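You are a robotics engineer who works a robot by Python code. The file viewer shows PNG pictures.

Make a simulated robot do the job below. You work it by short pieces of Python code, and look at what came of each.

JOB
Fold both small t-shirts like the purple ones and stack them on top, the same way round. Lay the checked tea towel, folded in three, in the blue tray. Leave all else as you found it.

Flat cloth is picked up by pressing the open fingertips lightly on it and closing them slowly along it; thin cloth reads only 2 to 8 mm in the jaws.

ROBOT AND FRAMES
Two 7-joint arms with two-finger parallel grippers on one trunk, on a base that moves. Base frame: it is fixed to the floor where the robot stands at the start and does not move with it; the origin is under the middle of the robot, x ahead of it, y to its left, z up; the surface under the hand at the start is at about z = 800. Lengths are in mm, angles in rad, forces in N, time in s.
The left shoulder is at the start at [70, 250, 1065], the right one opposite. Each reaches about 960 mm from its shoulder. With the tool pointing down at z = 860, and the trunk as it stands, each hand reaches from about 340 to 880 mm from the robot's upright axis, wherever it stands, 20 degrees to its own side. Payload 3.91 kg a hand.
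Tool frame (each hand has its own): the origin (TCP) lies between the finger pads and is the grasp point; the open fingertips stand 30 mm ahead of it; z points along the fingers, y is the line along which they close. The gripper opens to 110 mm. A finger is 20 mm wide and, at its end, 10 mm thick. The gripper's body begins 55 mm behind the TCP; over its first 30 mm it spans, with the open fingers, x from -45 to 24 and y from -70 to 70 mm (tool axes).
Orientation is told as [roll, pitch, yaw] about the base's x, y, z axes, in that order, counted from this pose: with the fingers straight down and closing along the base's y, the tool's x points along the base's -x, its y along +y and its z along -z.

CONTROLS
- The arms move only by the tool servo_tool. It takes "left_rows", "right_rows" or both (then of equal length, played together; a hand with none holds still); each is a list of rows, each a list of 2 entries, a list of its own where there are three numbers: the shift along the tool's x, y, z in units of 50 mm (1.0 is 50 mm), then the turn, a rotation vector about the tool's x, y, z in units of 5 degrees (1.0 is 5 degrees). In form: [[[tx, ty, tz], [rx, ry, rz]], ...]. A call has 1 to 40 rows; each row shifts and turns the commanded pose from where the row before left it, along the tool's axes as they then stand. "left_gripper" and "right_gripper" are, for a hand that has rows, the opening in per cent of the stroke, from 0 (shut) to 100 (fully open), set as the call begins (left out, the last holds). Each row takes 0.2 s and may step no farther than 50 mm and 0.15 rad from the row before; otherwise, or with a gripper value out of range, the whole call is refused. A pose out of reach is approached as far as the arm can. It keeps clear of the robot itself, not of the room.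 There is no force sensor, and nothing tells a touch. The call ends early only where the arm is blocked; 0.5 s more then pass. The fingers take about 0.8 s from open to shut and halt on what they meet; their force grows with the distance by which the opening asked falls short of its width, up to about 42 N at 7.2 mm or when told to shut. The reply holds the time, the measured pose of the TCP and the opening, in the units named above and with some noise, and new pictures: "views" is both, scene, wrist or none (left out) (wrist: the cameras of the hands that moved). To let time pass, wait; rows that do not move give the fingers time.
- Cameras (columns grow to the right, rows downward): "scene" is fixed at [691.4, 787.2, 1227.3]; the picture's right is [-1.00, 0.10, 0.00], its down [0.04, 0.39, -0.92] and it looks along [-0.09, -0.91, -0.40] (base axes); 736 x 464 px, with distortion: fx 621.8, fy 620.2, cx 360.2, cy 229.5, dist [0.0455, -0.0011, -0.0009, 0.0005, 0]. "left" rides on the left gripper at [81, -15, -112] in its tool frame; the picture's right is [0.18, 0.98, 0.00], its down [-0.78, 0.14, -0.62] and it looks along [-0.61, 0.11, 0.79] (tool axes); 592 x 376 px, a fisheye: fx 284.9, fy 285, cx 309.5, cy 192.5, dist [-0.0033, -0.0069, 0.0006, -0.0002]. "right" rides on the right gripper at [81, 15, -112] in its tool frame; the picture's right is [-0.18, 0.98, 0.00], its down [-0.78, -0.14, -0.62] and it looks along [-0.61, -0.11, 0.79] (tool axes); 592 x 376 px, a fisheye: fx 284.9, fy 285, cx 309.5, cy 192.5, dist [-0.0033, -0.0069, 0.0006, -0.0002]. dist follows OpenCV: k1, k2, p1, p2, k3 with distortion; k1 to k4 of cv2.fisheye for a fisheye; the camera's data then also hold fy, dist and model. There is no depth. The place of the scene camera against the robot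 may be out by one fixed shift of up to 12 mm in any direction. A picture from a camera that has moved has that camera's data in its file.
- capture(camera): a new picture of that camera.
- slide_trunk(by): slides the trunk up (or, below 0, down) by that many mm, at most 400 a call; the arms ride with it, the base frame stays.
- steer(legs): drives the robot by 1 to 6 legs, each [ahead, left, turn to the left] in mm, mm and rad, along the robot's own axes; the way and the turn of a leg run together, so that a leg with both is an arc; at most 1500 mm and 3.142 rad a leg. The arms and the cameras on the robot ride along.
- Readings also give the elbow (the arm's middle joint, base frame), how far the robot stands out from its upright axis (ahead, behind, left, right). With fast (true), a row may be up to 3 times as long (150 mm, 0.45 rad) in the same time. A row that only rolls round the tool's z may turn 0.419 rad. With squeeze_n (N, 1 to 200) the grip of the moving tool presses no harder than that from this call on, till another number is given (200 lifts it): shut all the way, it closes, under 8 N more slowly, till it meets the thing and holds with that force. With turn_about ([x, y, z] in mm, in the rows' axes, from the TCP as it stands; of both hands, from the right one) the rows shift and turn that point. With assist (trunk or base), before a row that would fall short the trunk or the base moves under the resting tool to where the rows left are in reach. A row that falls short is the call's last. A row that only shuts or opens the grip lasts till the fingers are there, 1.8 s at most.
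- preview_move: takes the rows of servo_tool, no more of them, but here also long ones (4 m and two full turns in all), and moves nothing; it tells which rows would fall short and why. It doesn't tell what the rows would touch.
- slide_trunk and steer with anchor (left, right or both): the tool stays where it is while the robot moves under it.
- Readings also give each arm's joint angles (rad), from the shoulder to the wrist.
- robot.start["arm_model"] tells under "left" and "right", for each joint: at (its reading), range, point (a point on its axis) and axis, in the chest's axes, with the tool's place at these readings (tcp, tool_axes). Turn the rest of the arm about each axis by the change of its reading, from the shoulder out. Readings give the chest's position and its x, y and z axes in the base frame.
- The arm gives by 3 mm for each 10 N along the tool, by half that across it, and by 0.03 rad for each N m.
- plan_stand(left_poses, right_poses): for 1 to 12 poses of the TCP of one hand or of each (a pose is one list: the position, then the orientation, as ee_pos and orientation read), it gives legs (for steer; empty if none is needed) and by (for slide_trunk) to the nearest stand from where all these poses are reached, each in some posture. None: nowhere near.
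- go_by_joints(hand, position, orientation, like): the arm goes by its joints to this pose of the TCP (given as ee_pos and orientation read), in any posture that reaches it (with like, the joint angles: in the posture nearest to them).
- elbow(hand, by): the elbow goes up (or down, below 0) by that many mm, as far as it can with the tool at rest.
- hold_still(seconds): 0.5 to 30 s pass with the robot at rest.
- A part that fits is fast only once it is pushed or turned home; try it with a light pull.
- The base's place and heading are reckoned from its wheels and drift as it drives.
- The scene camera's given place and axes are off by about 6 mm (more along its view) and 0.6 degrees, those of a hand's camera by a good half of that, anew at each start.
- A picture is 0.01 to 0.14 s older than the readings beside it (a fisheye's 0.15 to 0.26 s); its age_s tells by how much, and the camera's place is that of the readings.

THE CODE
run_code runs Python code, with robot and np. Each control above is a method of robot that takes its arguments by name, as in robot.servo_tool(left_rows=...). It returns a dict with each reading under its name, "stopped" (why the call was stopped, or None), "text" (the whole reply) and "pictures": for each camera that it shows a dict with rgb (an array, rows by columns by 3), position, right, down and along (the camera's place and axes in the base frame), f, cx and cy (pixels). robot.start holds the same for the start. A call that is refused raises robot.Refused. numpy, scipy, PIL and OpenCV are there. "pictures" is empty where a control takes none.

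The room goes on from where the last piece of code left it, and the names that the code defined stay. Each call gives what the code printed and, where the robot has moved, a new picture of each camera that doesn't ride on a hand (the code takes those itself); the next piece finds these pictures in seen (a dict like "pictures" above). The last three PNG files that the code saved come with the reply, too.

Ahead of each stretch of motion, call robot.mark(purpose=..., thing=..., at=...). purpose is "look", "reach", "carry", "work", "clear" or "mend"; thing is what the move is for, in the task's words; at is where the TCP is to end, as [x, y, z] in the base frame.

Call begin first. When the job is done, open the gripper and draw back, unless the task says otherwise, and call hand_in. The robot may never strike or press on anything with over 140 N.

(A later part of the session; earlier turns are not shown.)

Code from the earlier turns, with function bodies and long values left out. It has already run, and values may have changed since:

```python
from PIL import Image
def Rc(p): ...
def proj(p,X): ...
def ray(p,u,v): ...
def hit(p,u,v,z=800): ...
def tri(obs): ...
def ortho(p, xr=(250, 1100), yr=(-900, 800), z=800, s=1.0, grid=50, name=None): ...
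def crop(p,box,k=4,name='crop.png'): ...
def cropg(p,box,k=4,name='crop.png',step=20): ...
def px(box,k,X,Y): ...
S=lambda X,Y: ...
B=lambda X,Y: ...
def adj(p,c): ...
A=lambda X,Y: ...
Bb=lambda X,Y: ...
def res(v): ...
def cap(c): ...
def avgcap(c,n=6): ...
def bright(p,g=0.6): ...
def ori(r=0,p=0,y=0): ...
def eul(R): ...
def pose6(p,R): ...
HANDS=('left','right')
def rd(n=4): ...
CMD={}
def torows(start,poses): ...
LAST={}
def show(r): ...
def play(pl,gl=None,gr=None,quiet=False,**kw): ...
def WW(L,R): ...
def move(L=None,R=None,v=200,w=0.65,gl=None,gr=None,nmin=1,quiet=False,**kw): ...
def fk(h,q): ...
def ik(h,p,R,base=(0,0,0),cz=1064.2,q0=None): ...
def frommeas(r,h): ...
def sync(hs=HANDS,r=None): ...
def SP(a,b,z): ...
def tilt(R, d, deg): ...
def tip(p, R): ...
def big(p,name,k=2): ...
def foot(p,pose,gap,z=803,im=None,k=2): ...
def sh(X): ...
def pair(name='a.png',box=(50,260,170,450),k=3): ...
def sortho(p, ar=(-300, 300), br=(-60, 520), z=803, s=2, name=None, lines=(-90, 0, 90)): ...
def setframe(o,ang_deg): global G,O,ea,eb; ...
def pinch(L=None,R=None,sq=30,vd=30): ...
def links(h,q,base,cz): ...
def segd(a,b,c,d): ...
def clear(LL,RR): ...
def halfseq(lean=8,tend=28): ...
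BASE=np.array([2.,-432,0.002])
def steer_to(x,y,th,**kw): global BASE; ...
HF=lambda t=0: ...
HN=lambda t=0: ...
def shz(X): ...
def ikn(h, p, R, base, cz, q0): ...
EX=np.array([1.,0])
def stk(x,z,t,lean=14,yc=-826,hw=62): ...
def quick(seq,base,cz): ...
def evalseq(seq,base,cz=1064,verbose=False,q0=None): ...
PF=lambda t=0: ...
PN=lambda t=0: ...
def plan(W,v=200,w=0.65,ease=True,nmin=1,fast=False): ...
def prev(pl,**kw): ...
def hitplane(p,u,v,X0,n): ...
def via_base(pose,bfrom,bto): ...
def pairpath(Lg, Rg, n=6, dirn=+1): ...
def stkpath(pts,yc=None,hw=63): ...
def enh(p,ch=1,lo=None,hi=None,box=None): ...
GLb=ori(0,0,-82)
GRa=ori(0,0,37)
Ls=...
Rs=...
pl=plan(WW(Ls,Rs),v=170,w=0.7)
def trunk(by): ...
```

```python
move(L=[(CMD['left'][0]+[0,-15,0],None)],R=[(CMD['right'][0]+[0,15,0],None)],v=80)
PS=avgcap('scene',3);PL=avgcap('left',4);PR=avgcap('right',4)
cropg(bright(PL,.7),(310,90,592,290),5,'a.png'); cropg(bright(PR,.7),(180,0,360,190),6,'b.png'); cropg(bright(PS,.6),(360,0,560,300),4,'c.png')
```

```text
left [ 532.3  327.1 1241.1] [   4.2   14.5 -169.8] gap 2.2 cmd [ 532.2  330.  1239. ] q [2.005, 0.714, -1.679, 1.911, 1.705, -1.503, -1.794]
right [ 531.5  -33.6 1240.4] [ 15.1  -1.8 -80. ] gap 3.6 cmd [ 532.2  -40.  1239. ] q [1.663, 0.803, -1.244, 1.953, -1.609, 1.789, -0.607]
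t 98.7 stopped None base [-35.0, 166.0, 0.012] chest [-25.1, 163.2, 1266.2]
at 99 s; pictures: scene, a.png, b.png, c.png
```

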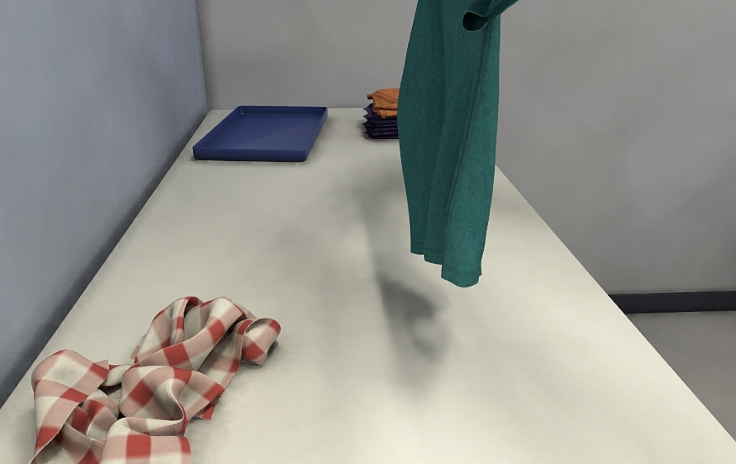

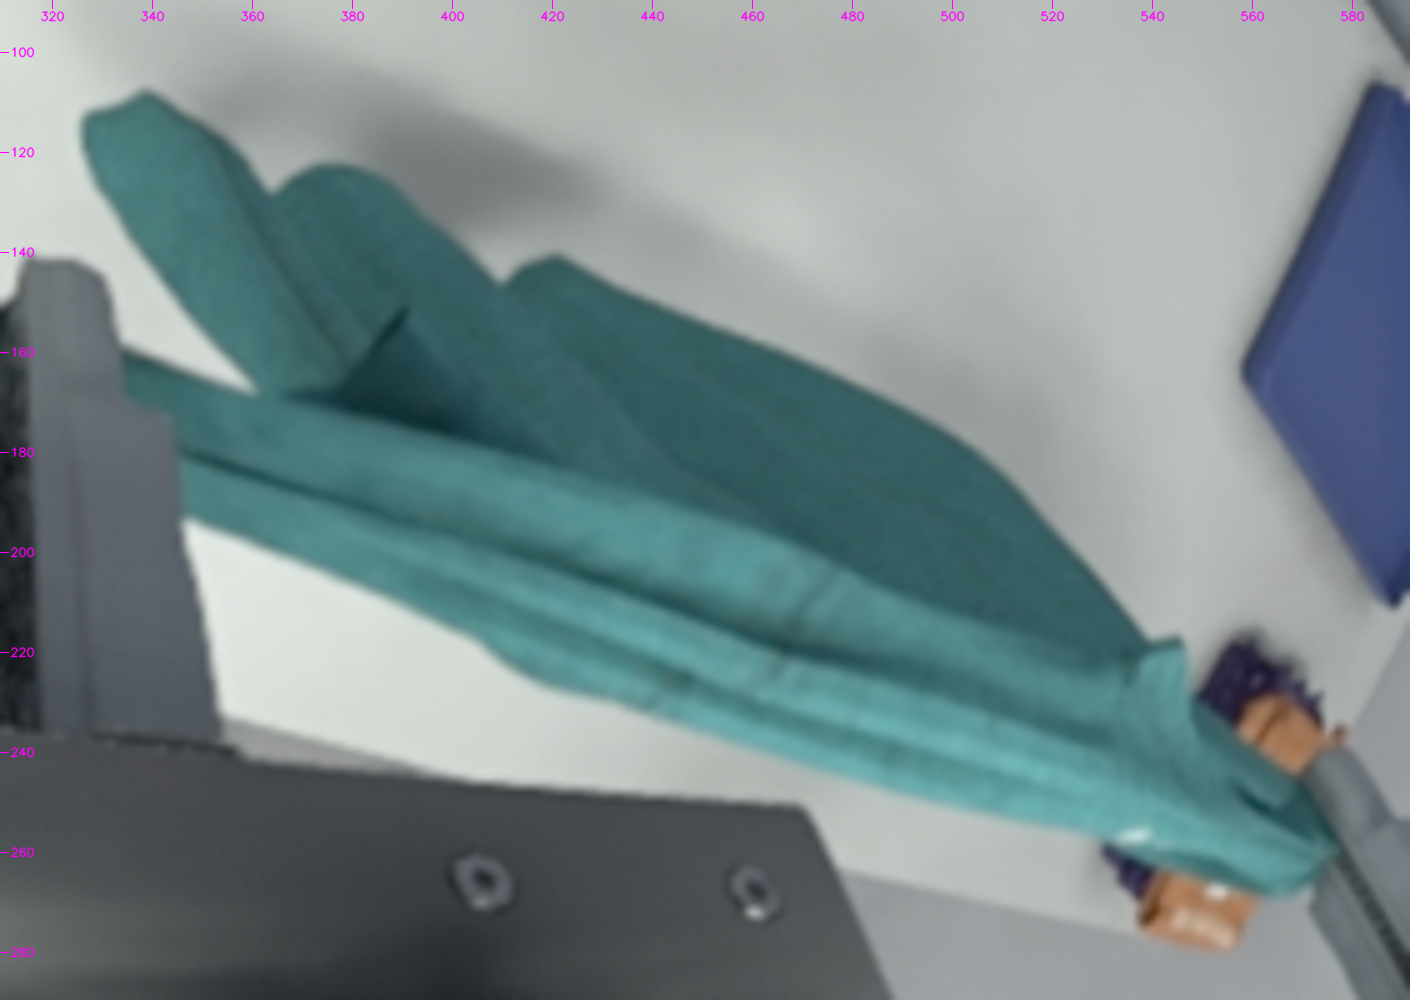

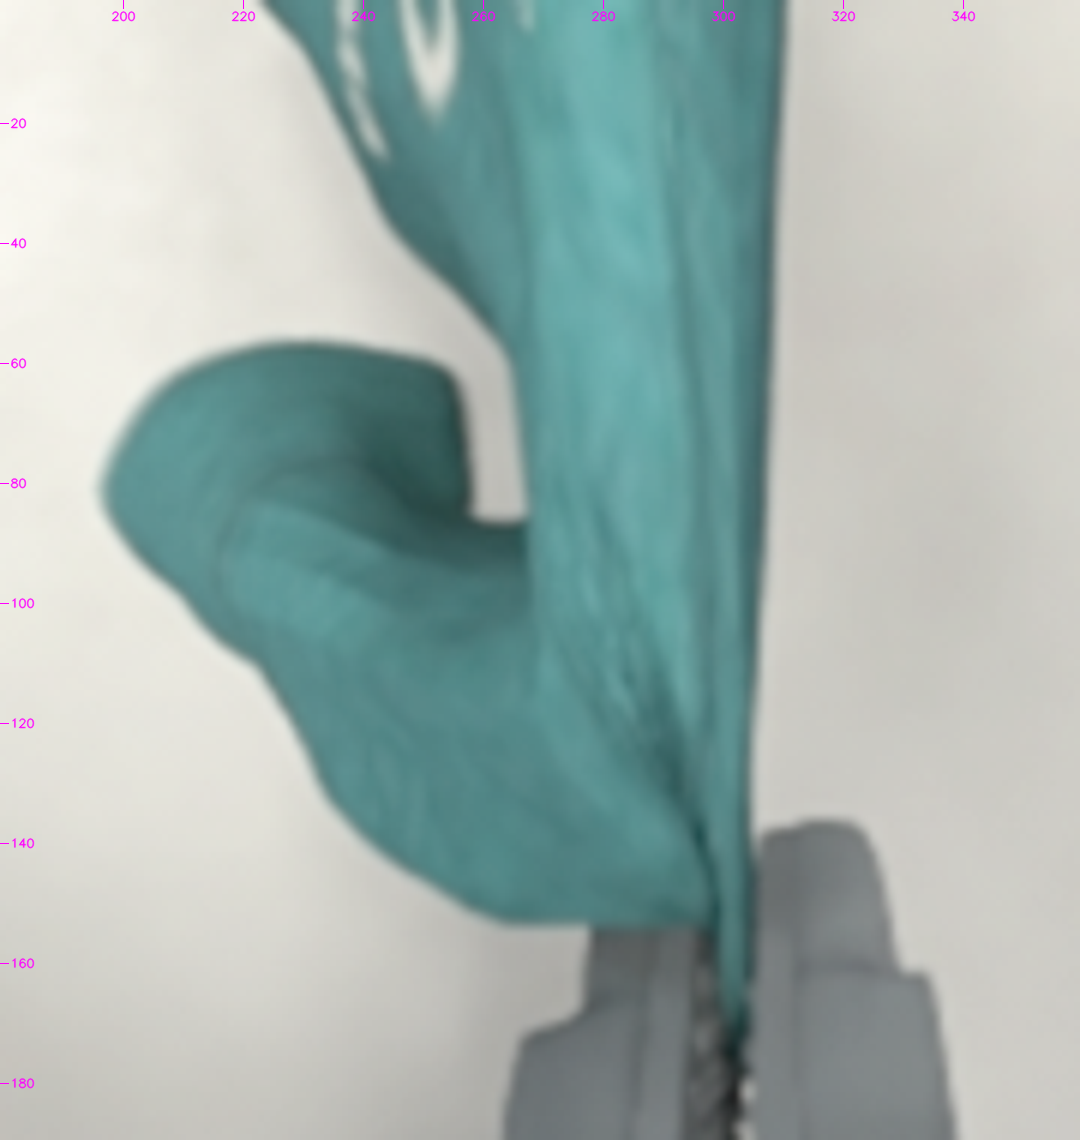

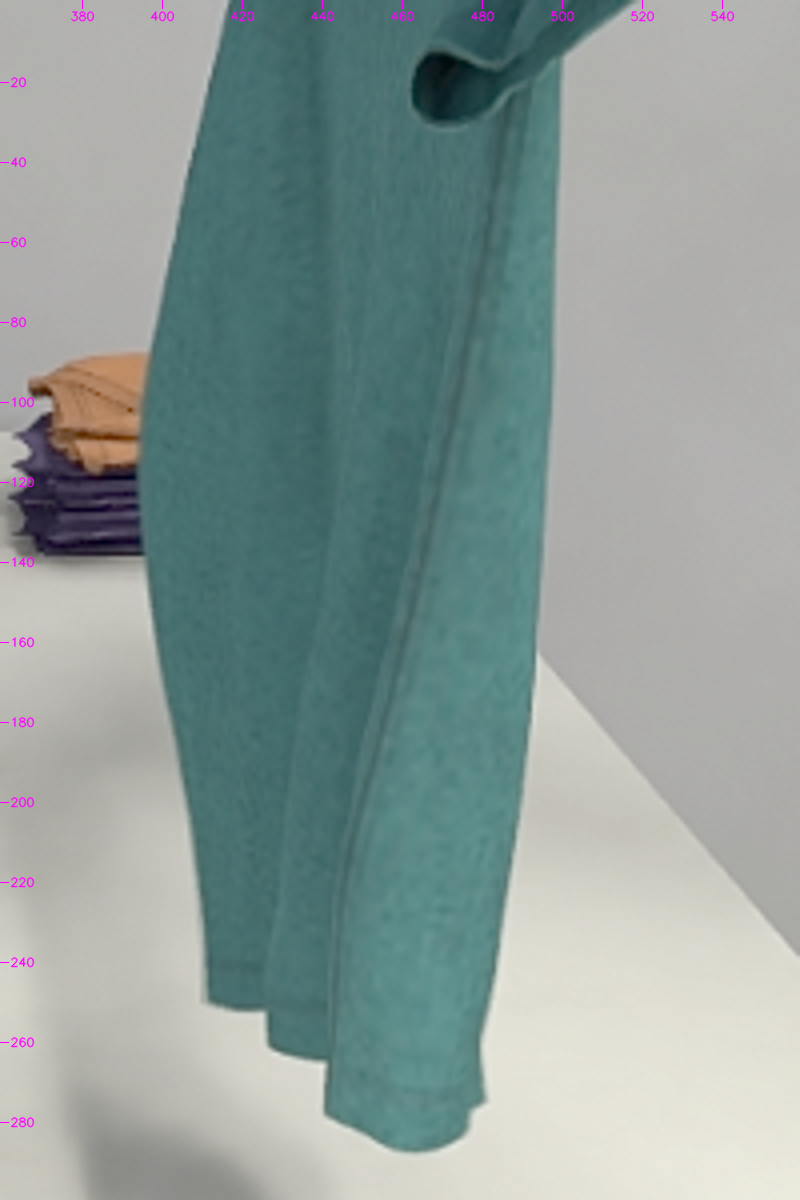

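```python
for a,b in [((330,110),(465,286)),((338,108),(442,278)),((375,122),(428,261)),((420,141),(411,249)),((391,151),(466,25))]:
    X,e=tri([(PL,*a),(PS,*b)]); print(X.round(0),np.round(e,1))
for uv in [(197,80),(257,62),(222,110),(265,152)]:
    print(uv,[hit(PR,*uv,z).round(0)[:2] for z in (1150,1100,1050,1000)])
print(PR['position'])
```

```text
[541. 261. 926.] [7.8 7.8]
[555. 249. 928.] [1.1 1.1]
[554. 175. 910.] [0.7 0.7]
[550.  50. 865.] [0.3 0.3]
[ 550.  259. 1172.] [1.6 1.6]
(197, 80) [array([476.,   6.]), array([469.,  -5.]), array([463., -16.]), array([456., -27.])]
(257, 62) [array([519.,  13.]), array([523.,   3.]), array([528.,  -6.]), array([532., -15.])]
(222, 110) [array([491., -20.]), array([488., -37.]), array([485., -54.]), array([482., -72.])]
(265, 152) [array([520., -61.]), array([524., -88.]), array([ 528., -115.]), array([ 533., -142.])]
[ 502.23577631   49.38124319 1352.7767036 ]
at 99 s; pictures: none, as the robot has not moved
```

```python
robot.mark(purpose="work",thing="teal t-shirt",at=[450,-310,1070])
rel={h:via_base(CMD[h],BASE,np.zeros(3)) for h in HANDS}
steer_to(-35,-100,0.005)
for h in HANDS: CMD[h]=via_base(rel[h],np.zeros(3),BASE); print(CMD[h][0].round(1))
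def tp(h): return CMD[h][0]+30*CMD[h][1][:,2]
l,r_=tp('left'),tp('right'); RL,RR=CMD['left'][1],CMD['right'][1]
RL2=tilt(ori(0,0,-170),EX,8); RR2=tilt(ori(0,0,-80),EX,8)
Ls=[tip(l+[-45,-10,-110],RL),tip(l+[-100,-30,-230],RL2)]
Rs=[tip(r_+[-45,0,-70],RR),tip(r_+[-100,0,-165],RR2)]
print([np.linalg.norm(a[0]-b[0]).round() for a,b in zip(Ls,Rs)])
pl=plan(WW(Ls,Rs),v=150)
if prev(pl):
    play(pl)
    PS=cap('scene');PL=cap('left');PR=cap('right'); big(bright(PL,.75),'b.png'); big(bright(PR,.75),'c.png'); cropg(bright(PS,.6),(330,0,530,280),4,'a.png')
```

```text
left [ 529.3   48.2 1240.8] [   4.2   14.4 -171.3] gap 2.2 cmd [ 529.3   48.2 1240.8] q [2.005, 0.714, -1.677, 1.911, 1.705, -1.503, -1.798]
right [ 520.3 -313.3 1241.3] [ 15.1  -1.8 -81.4] gap 3.6 cmd [ 520.3 -313.3 1241.3] q [1.663, 0.805, -1.243, 1.953, -1.607, 1.791, -0.607]
t 101.6 stopped None base [-36.4, -103.4, -0.01] chest [-32.6, -101.8, 1267.1]
[ 532.3   49.6 1239. ]
[ 523.8 -320.3 1239. ]
[np.float64(362.0), np.float64(346.0)]
10 rows: every row is in reach
left [ 433.    12.3 1014.3] [   3.4    7.3 -170.6] gap 2.1 cmd [ 435.9   19.5 1009.7] q [1.676, 0.665, -1.876, 2.173, 1.358, -1.281, -1.431]
right [ 423.4 -310.9 1078.1] [  8.5  -0.6 -79.9] gap 3.6 cmd [ 427.4 -320.4 1074.7] q [1.401, 0.932, -1.374, 2.271, -1.756, 1.628, -0.44]
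t 104.2 stopped None base [-36.4, -103.2, -0.01] chest [-33.0, -101.7, 1267.5]
at 104 s; pictures: scene, b.png, c.png, a.png
```

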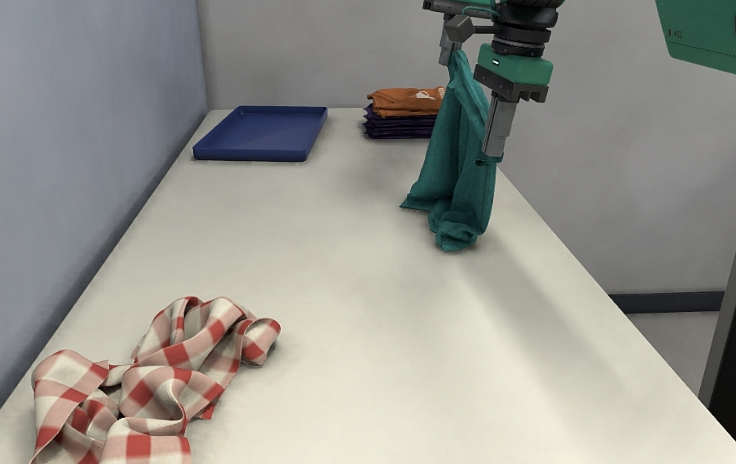

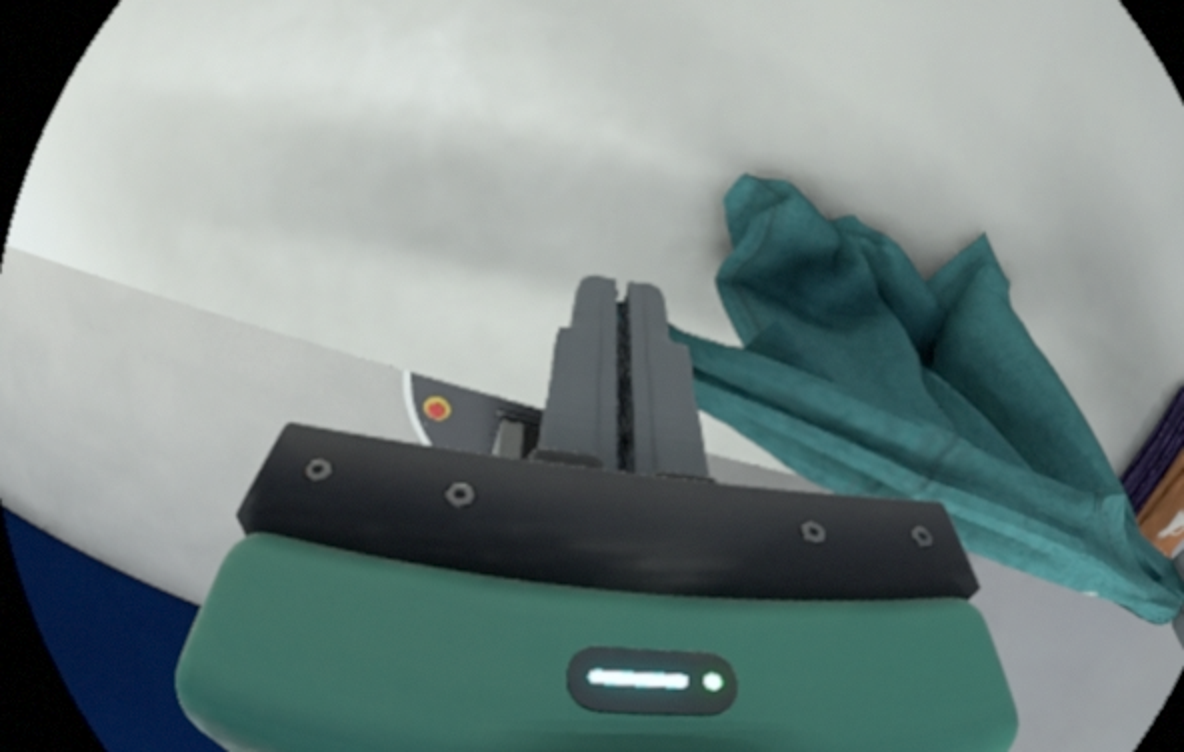

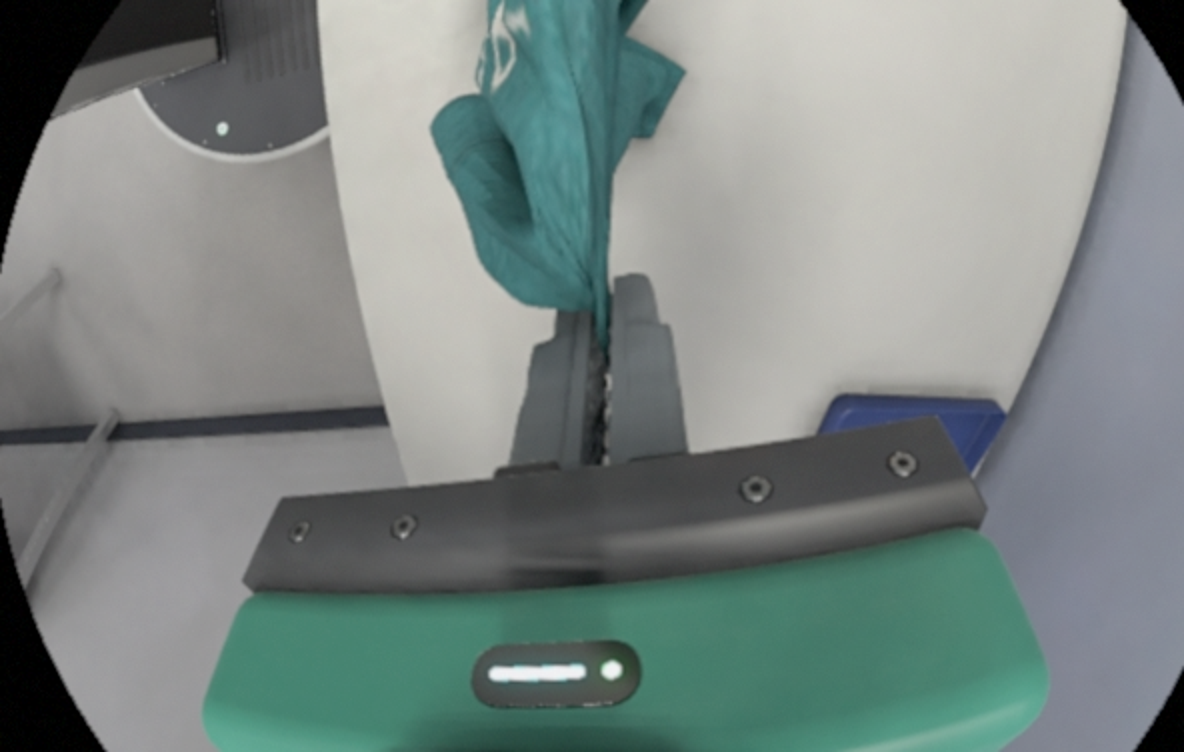

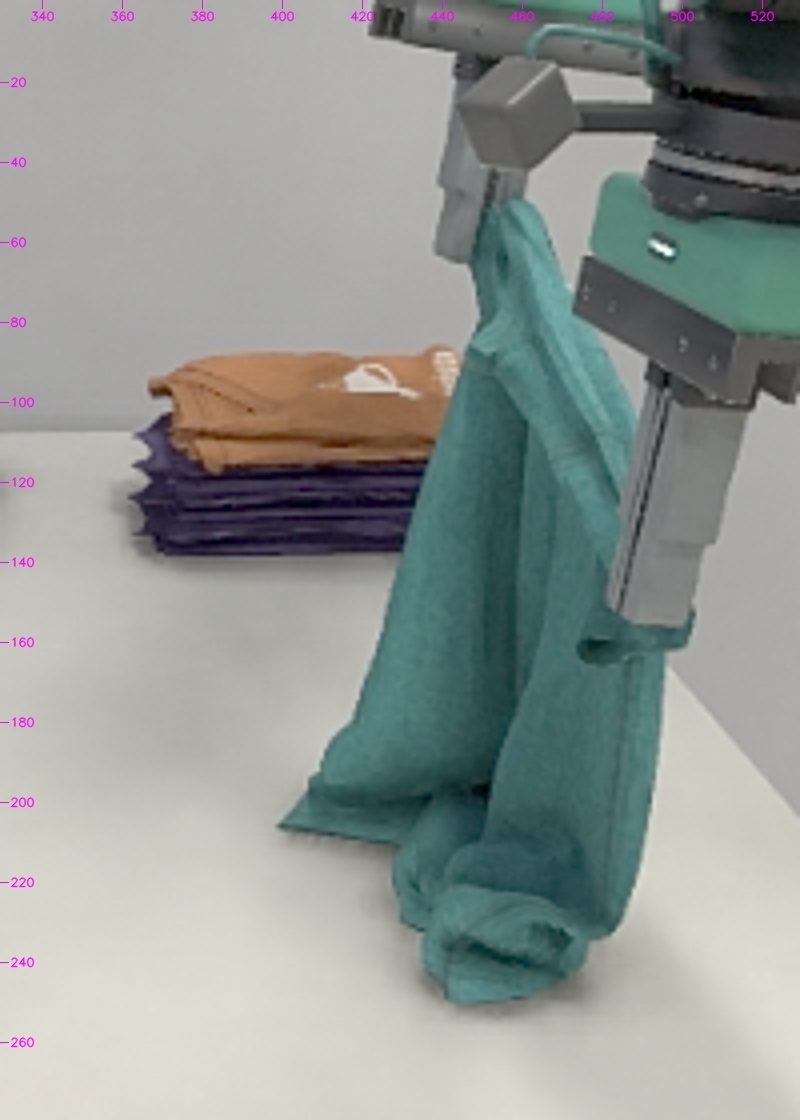

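```python
sync()
l,r_=tp('left'),tp('right'); print(l,r_)
RL3=ori(0,0,-170); RR3=ori(0,0,-80)
Ls=[tip([447,18,960],RL2),tip([505,45,905],RL3),tip([565,75,865],RL3)]
Rs=[tip([438,-303,1005],RR2),tip([497,-272,920],RR3),tip([560,-240,850],RR3)]
pl=plan(WW(Ls,Rs),v=130)
if prev(pl):
    play(pl)
    PS=cap('scene');PL=cap('left');PR=cap('right'); big(bright(PL,.75),'b.png'); big(bright(PR,.75),'c.png'); cropg(bright(PS,.6),(330,100,560,280),6,'a.png')
```

```text
[437.06457326  11.14766687 984.59896681] [ 427.83672519 -310.41321977 1048.43388272]
11 rows: every row is in reach
left [565.8  78.  896.9] [  -0.4    0.3 -169.9] gap 2.1 cmd [565.  75. 895.] q [1.504, 0.613, -1.943, 1.623, 1.478, -1.168, -1.913]
right [ 562.3 -240.3  879. ] [ -0.1   0.1 -80.3] gap 3.6 cmd [ 560. -240.  880.] q [1.19, 0.543, -1.534, 1.574, -1.902, 1.412, -0.7]
t 108.2 stopped None base [-36.4, -103.2, -0.01] chest [-30.7, -100.2, 1267.0]
at 108 s; pictures: scene, b.png, c.png, a.png
```

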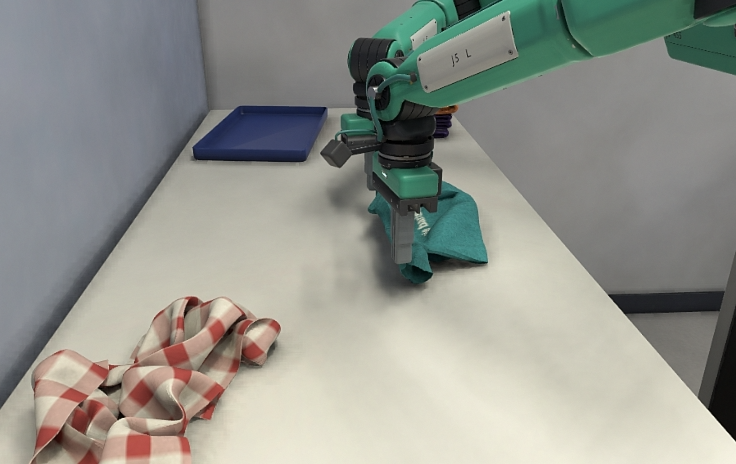

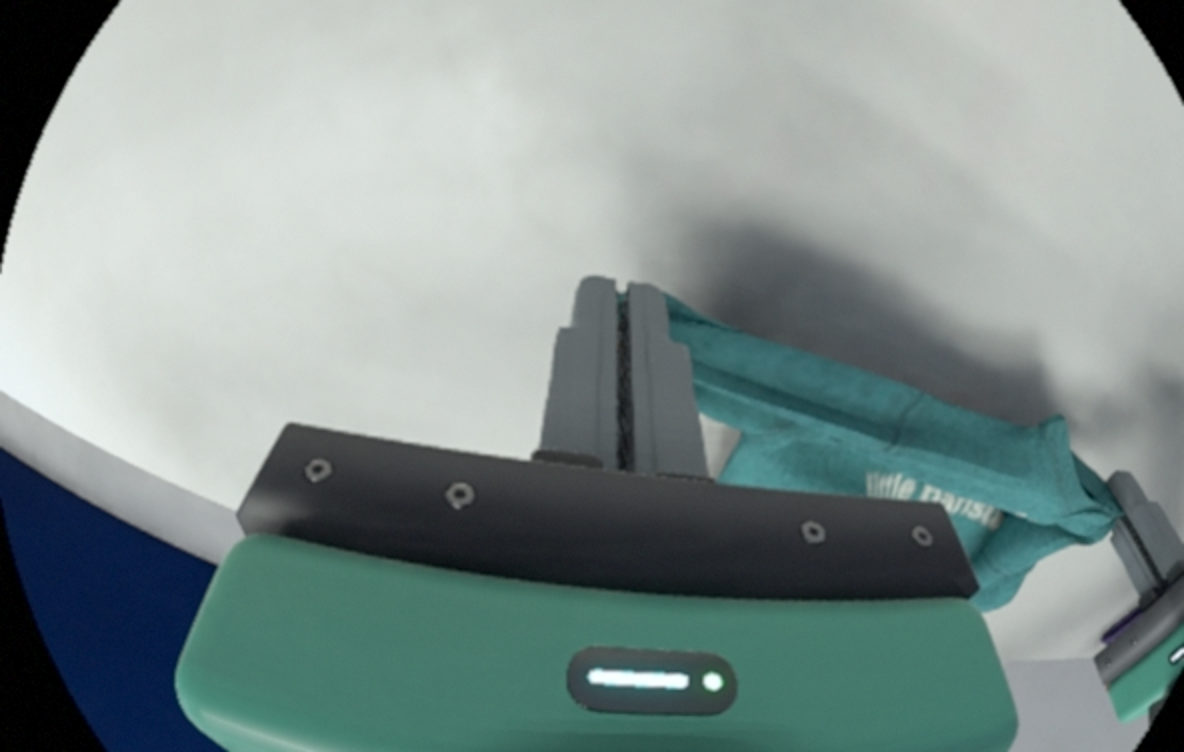

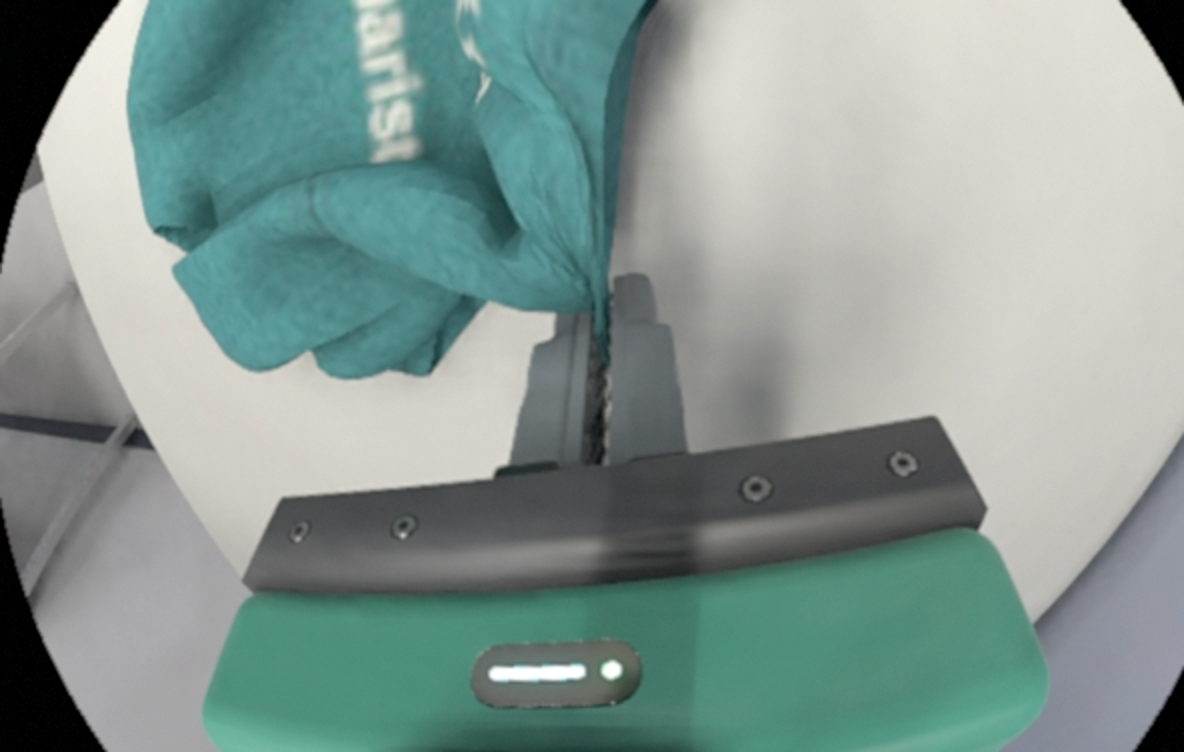

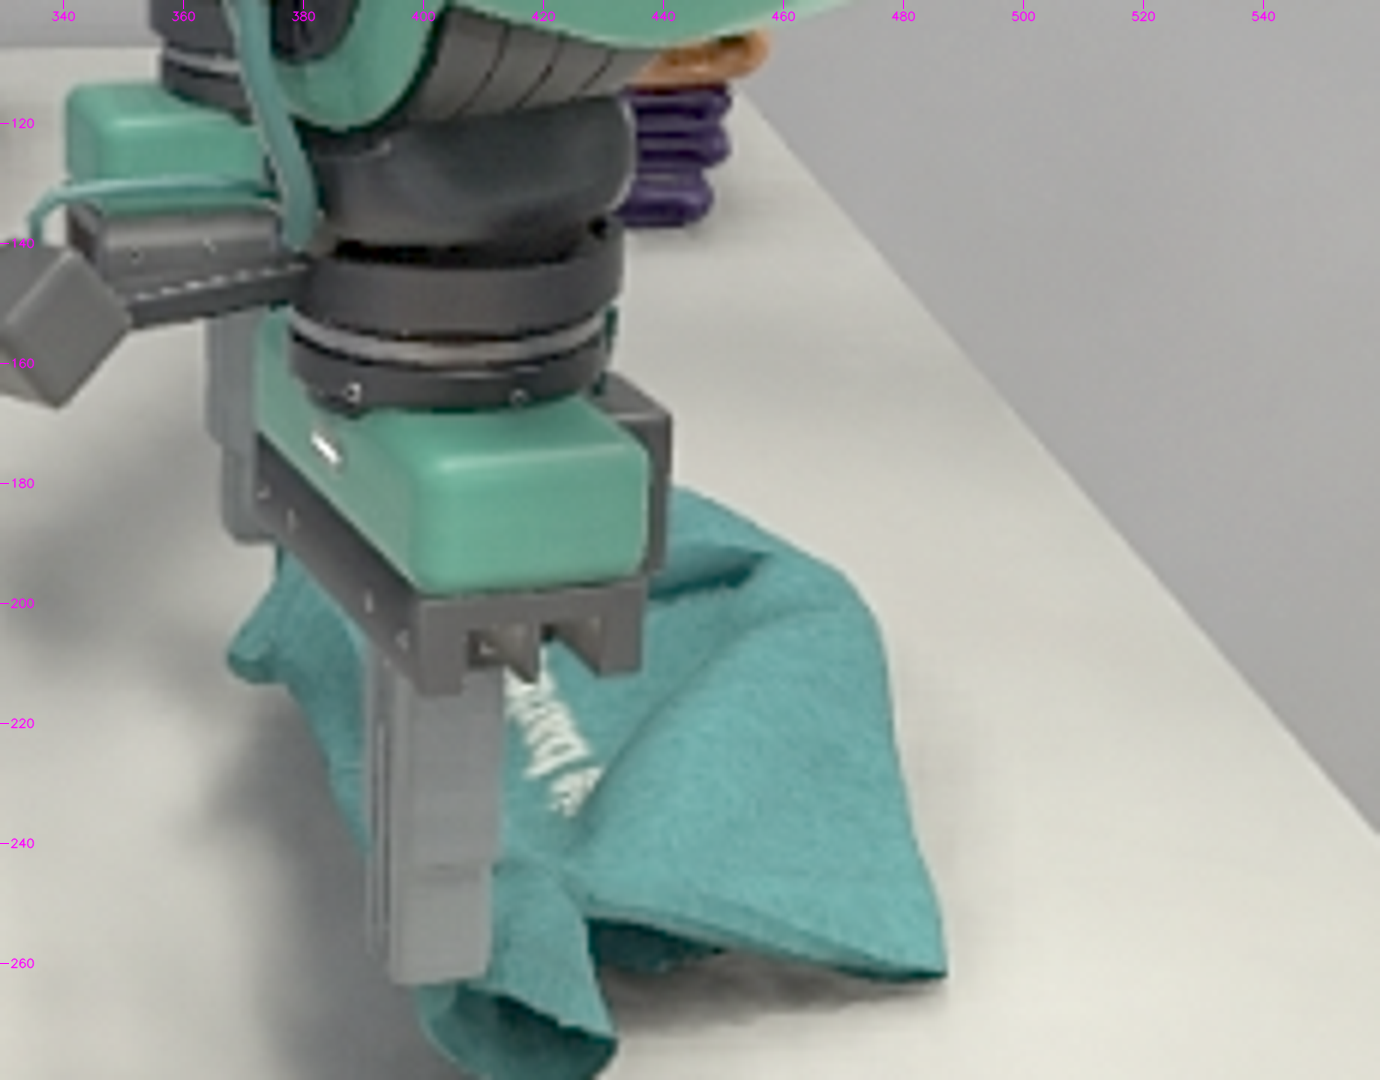

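```python
for uv in [(87,134),(128,185),(155,95),(76,114)]: print(uv,[hit(PR,*uv,z).round(0)[:2] for z in (803,820,840)])
cropg(enh(PR,lo=20,hi=170),(50,50,310,200),6,'a.png'); ortho(bright(PR,.75),xr=(280,620),yr=(-420,-100),z=808,s=2.6,name='b.png')
```

```text
(87, 134) [array([ 358., -234.]), array([ 376., -227.]), array([ 398., -219.])]
(128, 185) [array([ 386., -293.]), array([ 402., -281.]), array([ 421., -266.])]
(155, 95) [array([ 445., -209.]), array([ 456., -204.]), array([ 468., -198.])]
(76, 114) [array([ 352., -212.]), array([ 371., -207.]), array([ 393., -201.])]
at 108 s; pictures: a.png, b.png
```

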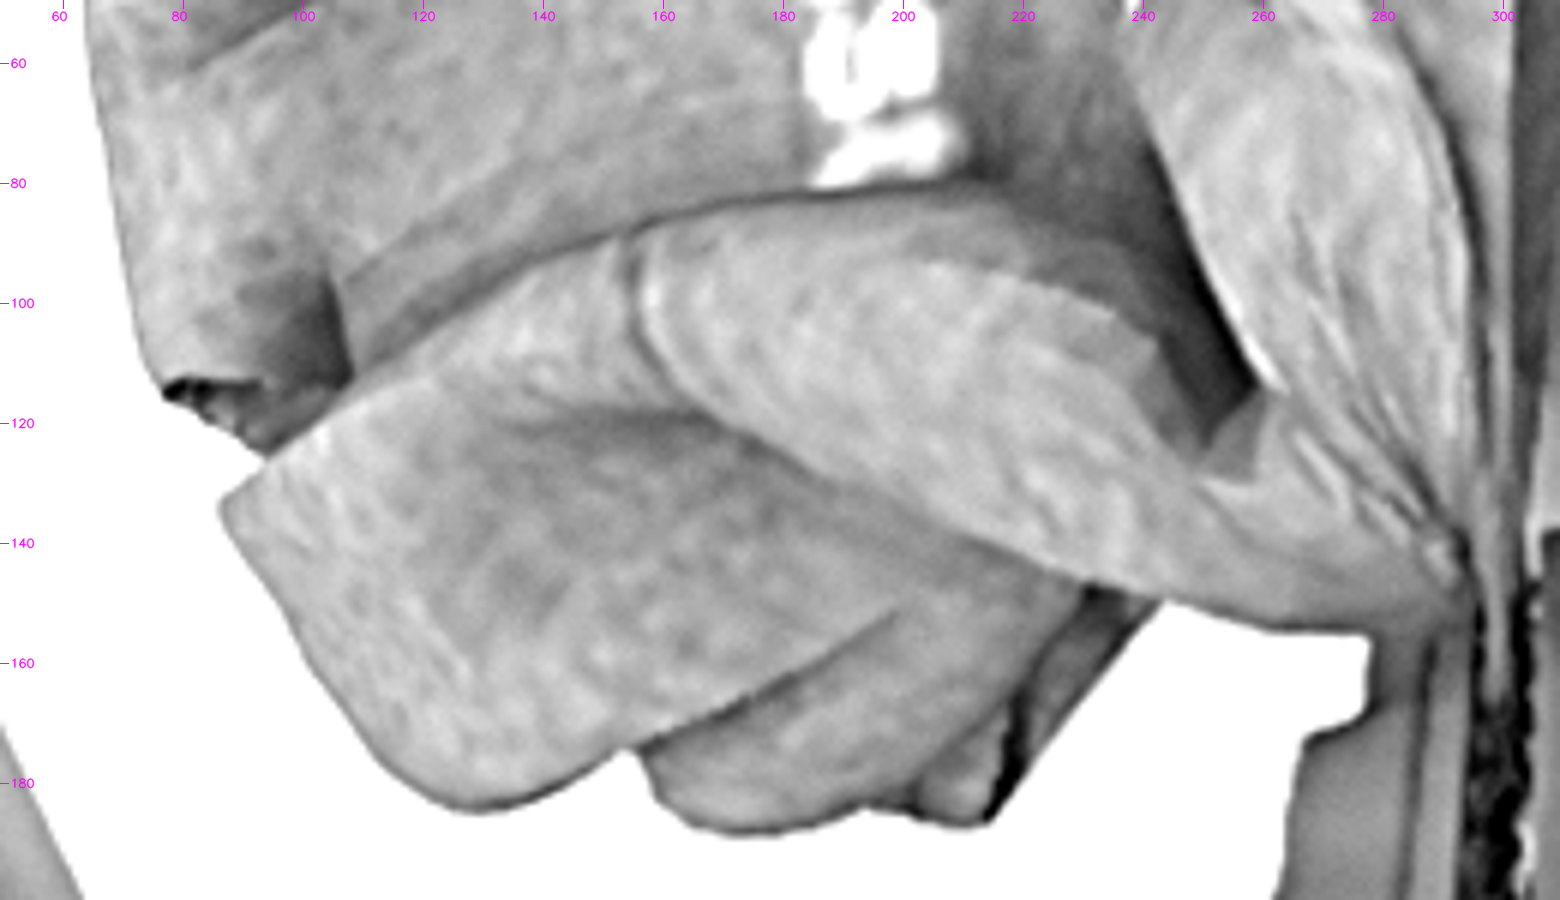

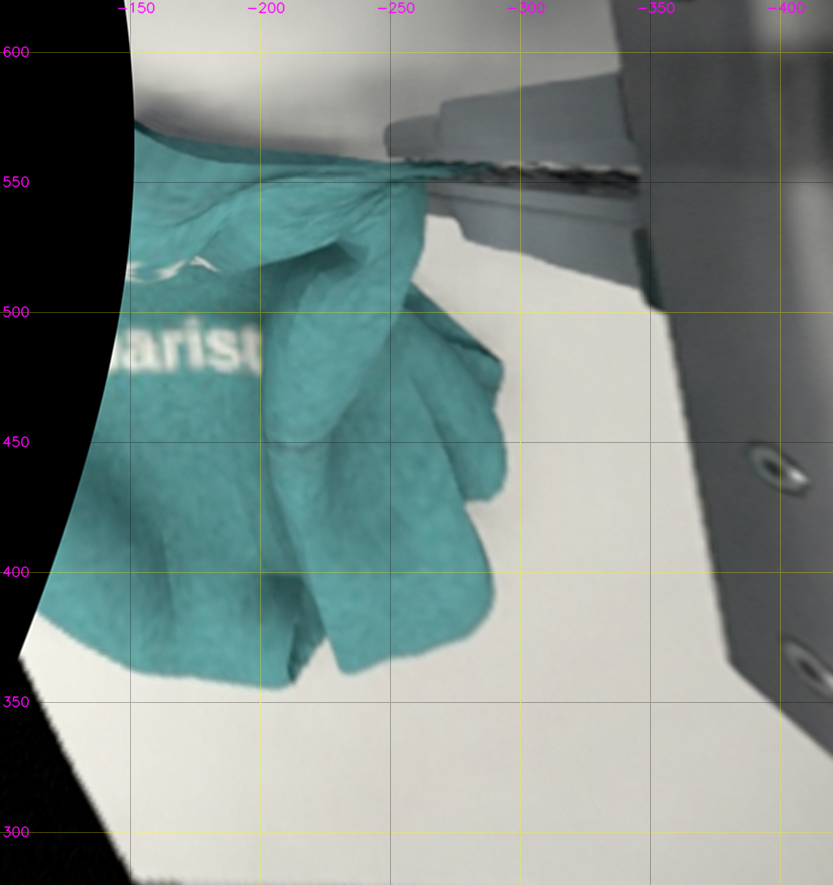

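```python
robot.mark(purpose="reach",thing="teal t-shirt",at=[385,-248,832])
move(R=[tip([560,-242,852],RR3)],gr=34,nmin=2,quiet=True)
pl=plan(WW(None,[tip([545,-250,895],ori(0,0,-80)),tip([450,-255,905],ori(0,0,-80)),tip([382,-255,875],ori(0,0,-80))]),v=180)
if prev(pl):
    play(pl)
    PR0=PR; PS=cap('scene');PR=avgcap('right',3); big(bright(PR,.75),'c.png'); cropg(enh(PR,lo=20,hi=170),(230,20,450,220),6,'a.png')
```

```text
8 rows: every row is in reach
left [565.5  79.2 894.9] [  -0.5    0.3 -169.9] gap 2.0 cmd [565.  75. 895.] q [1.503, 0.614, -1.944, 1.62, 1.478, -1.169, -1.918]
right [ 380. -255.  905.] [ -0.1   0.1 -79.8] gap 33.7 cmd [ 382. -255.  905.] q [1.115, 0.764, -1.574, 2.168, -2.025, 1.496, -0.337]
t 111.2 stopped None base [-36.4, -103.2, -0.01] chest [-31.4, -100.5, 1266.9]
at 111 s; pictures: scene, c.png, a.png
```

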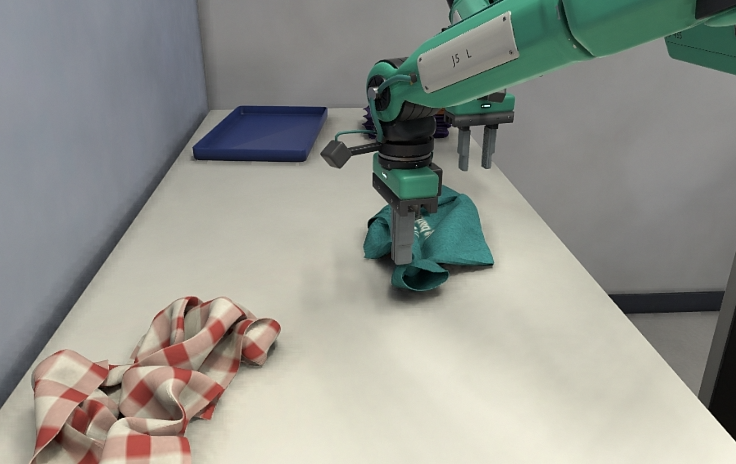

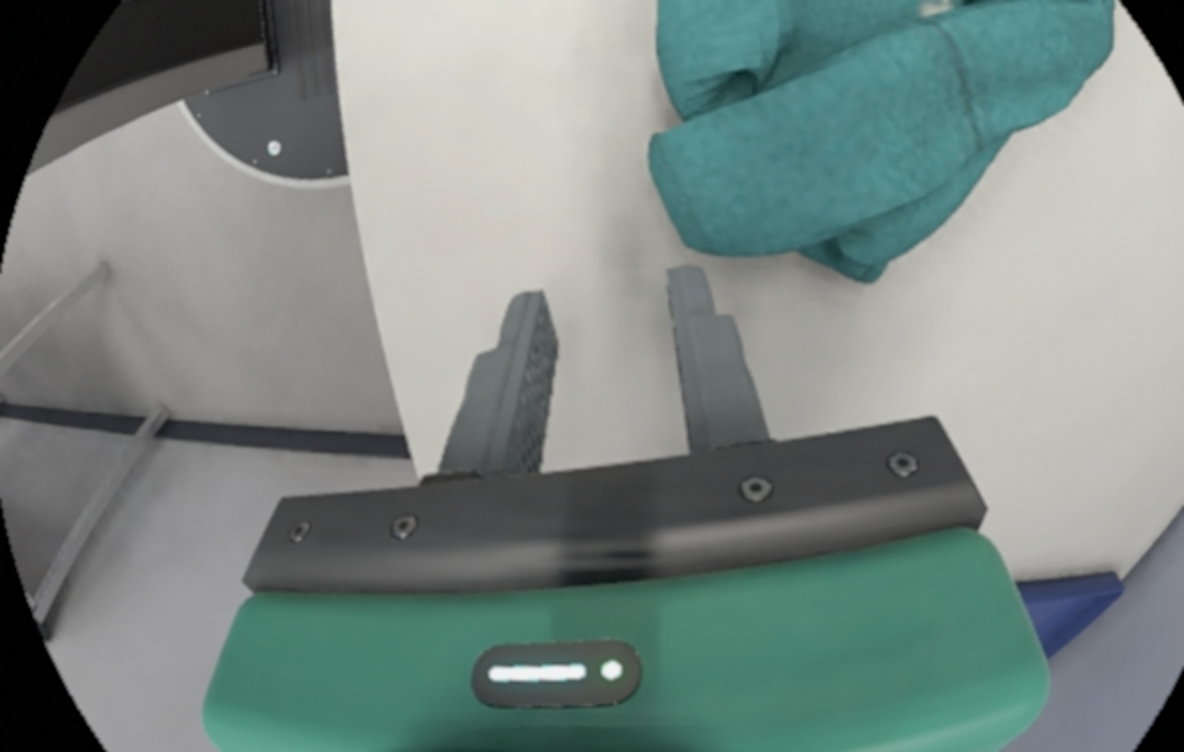

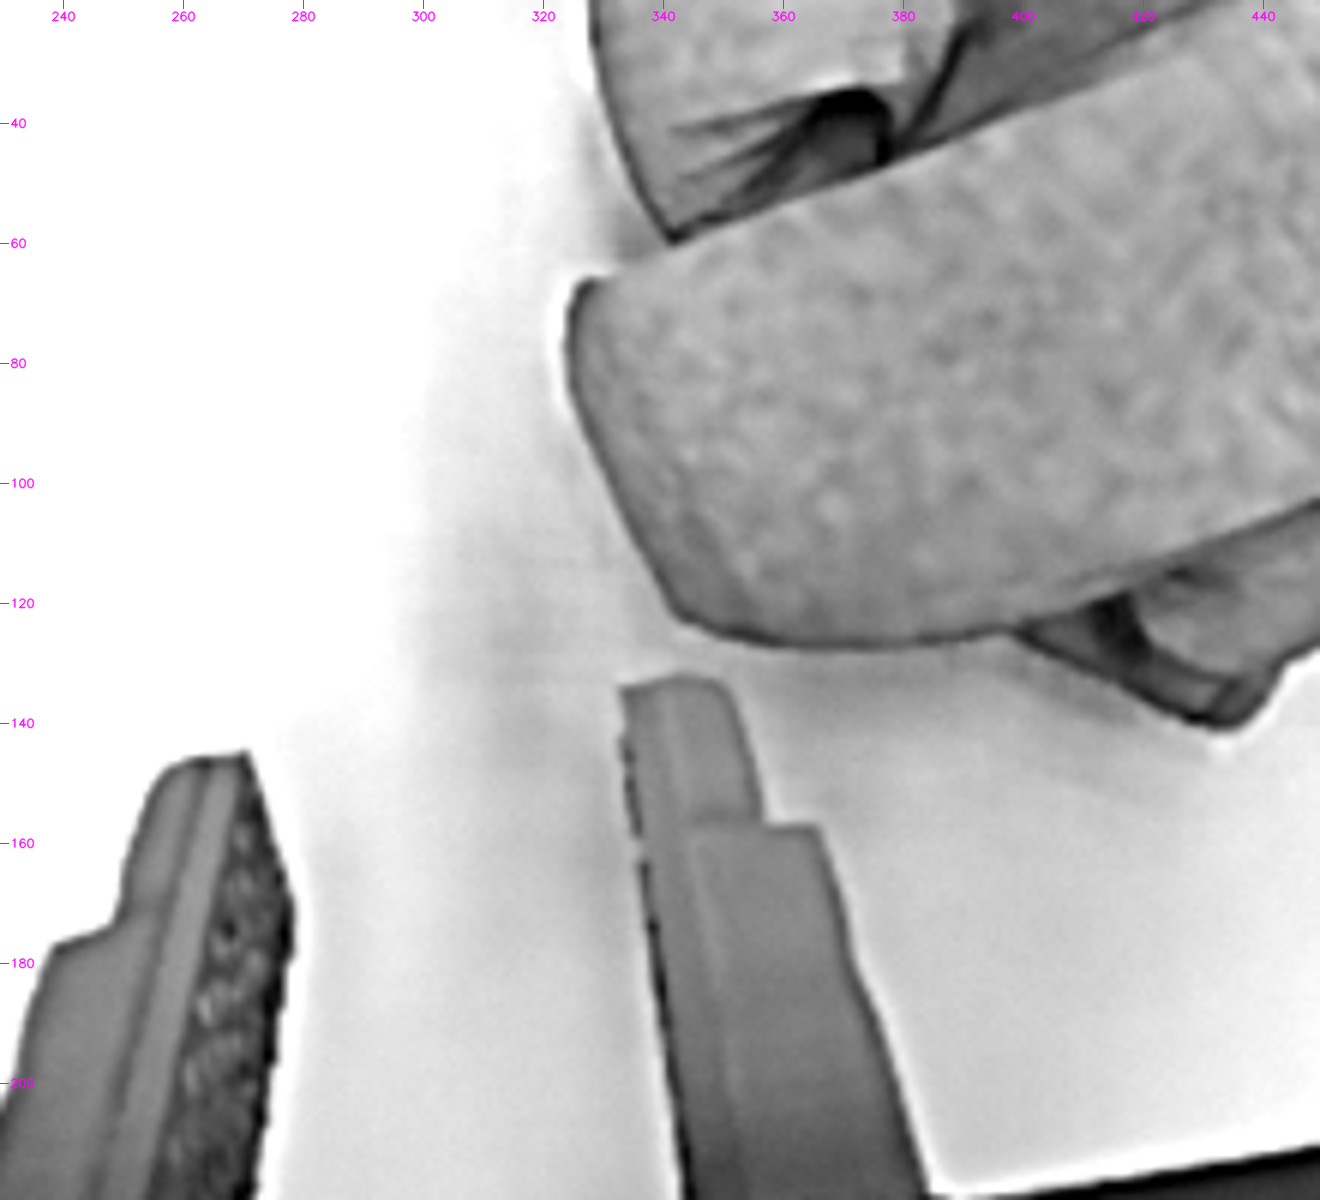

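```python
for a,b in [((87,134),(326,67)),((118,181),(343,123)),((76,114),(341,59)),((155,90),(467,12)),((213,187),(436,141))]:
    X,e=tri([(PR0,*a),(PR,*b)]); print(X.round(0),np.round(e,1),proj(PS,X).round(0))
cropg(bright(PS,.6),(400,160,520,280),10,'a.png',10)
print(PR['position'],[hit(PR,326,67,z).round(0) for z in (805,820,835,850)])
```

```text
[ 392. -217.  834.] [4.4 4.4] [474. 196.]
[ 406. -260.  833.] [6.2 6.2] [460. 189.]
[ 399. -202.  846.] [2.3 2.3] [472. 193.]
[ 477. -177.  856.] [14. 14.] [431. 194.]
[ 487. -275.  823.] [5.3 5.3] [415. 193.]
[ 381.07302854 -170.68982614 1018.9774257 ] [array([ 393., -219.,  805.]), array([ 392., -215.,  820.]), array([ 391., -212.,  835.]), array([ 390., -209.,  850.])]
at 111 s; pictures: a.png
```

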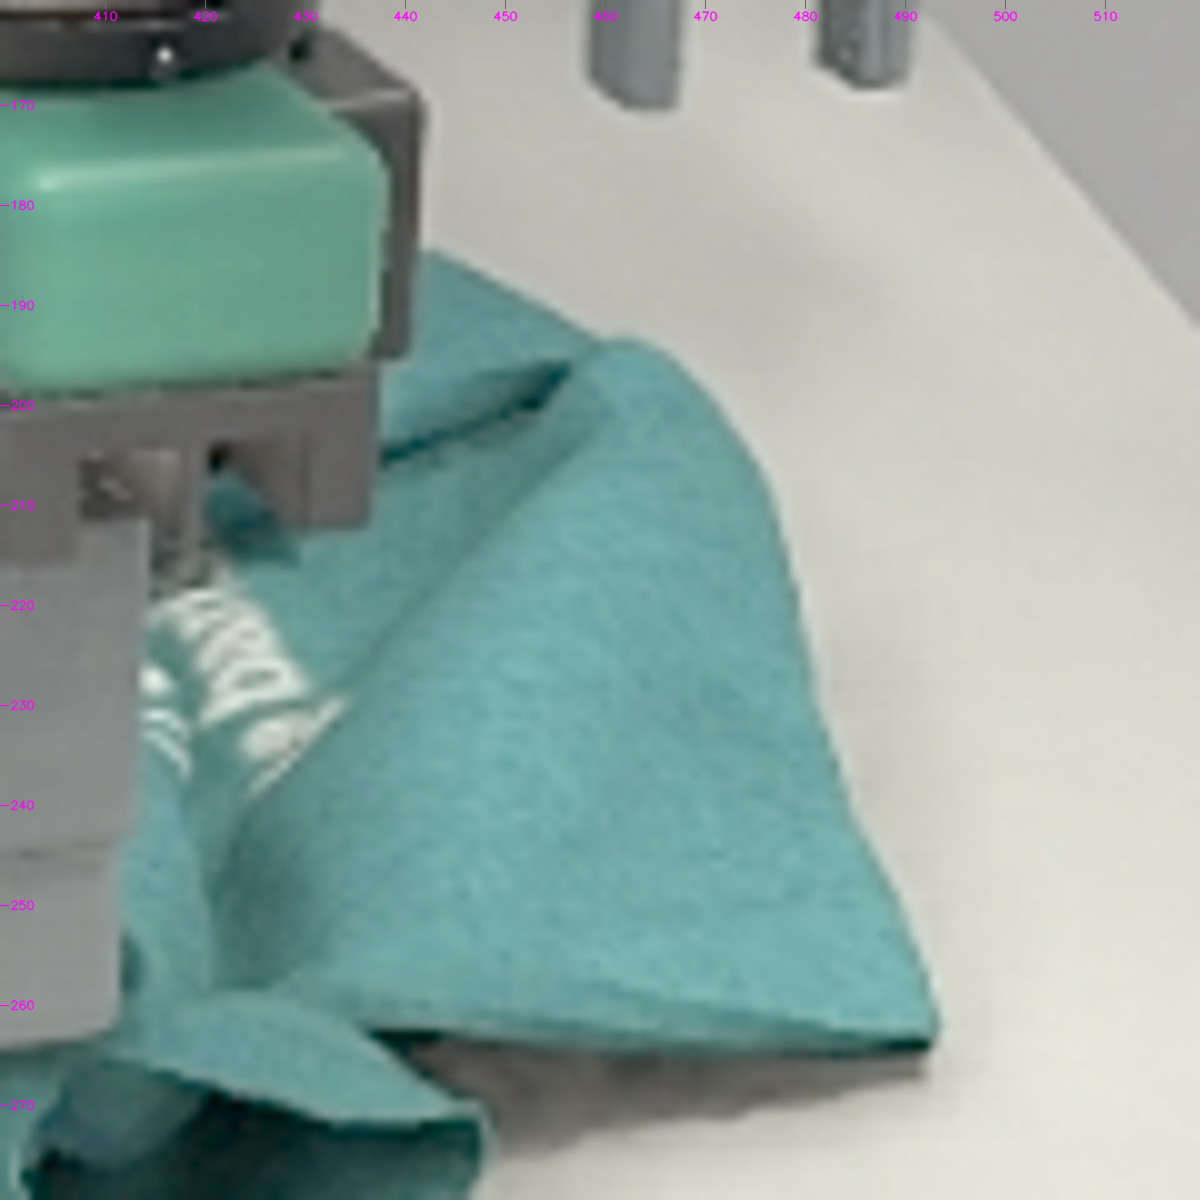

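```python
dA=np.array([0.94,0.33]); GC=tilt(ori(0,0,-70.6),dA,20)
move(R=[tip([404,-236,850],GC),tip([410,-233,811],GC)],v=[110,60],gr=32)
PR=cap('right'); big(bright(PR,.75),'b.png')
robot.mark(purpose="work",thing="teal t-shirt",at=[640,-400,1200])
move(R=[(None,None)],gr=0,nmin=3,squeeze_n=40)
PR=cap('right'); big(bright(PR,.75),'c.png')
```

```text
left [565.2  79.1 895.1] [  -0.5    0.3 -169.9] gap 2.0 cmd [565.  75. 895.] q [1.503, 0.614, -1.944, 1.62, 1.478, -1.169, -1.918]
right [ 401.2 -237.2  840.1] [ 19.8  -0.2 -70.6] gap 31.8 cmd [ 400.3 -236.4  839.2] q [0.995, 0.761, -1.691, 2.147, -2.546, 1.251, -0.361]
t 113.0 stopped None base [-36.4, -103.2, -0.01] chest [-31.6, -100.5, 1266.9]
left [565.3  79.2 895. ] [  -0.5    0.3 -169.9] gap 2.0 cmd [565.  75. 895.] q [1.503, 0.614, -1.944, 1.62, 1.478, -1.169, -1.918]
right [ 400.1 -236.8  839.5] [ 19.8   0.  -70.5] gap 4.7 cmd [ 400.3 -236.4  839.2] q [0.997, 0.761, -1.691, 2.143, -2.541, 1.248, -0.365]
t 119.2 stopped None base [-36.4, -103.2, -0.01] chest [-31.6, -100.5, 1266.9]
at 119 s; pictures: scene, b.png, c.png
```

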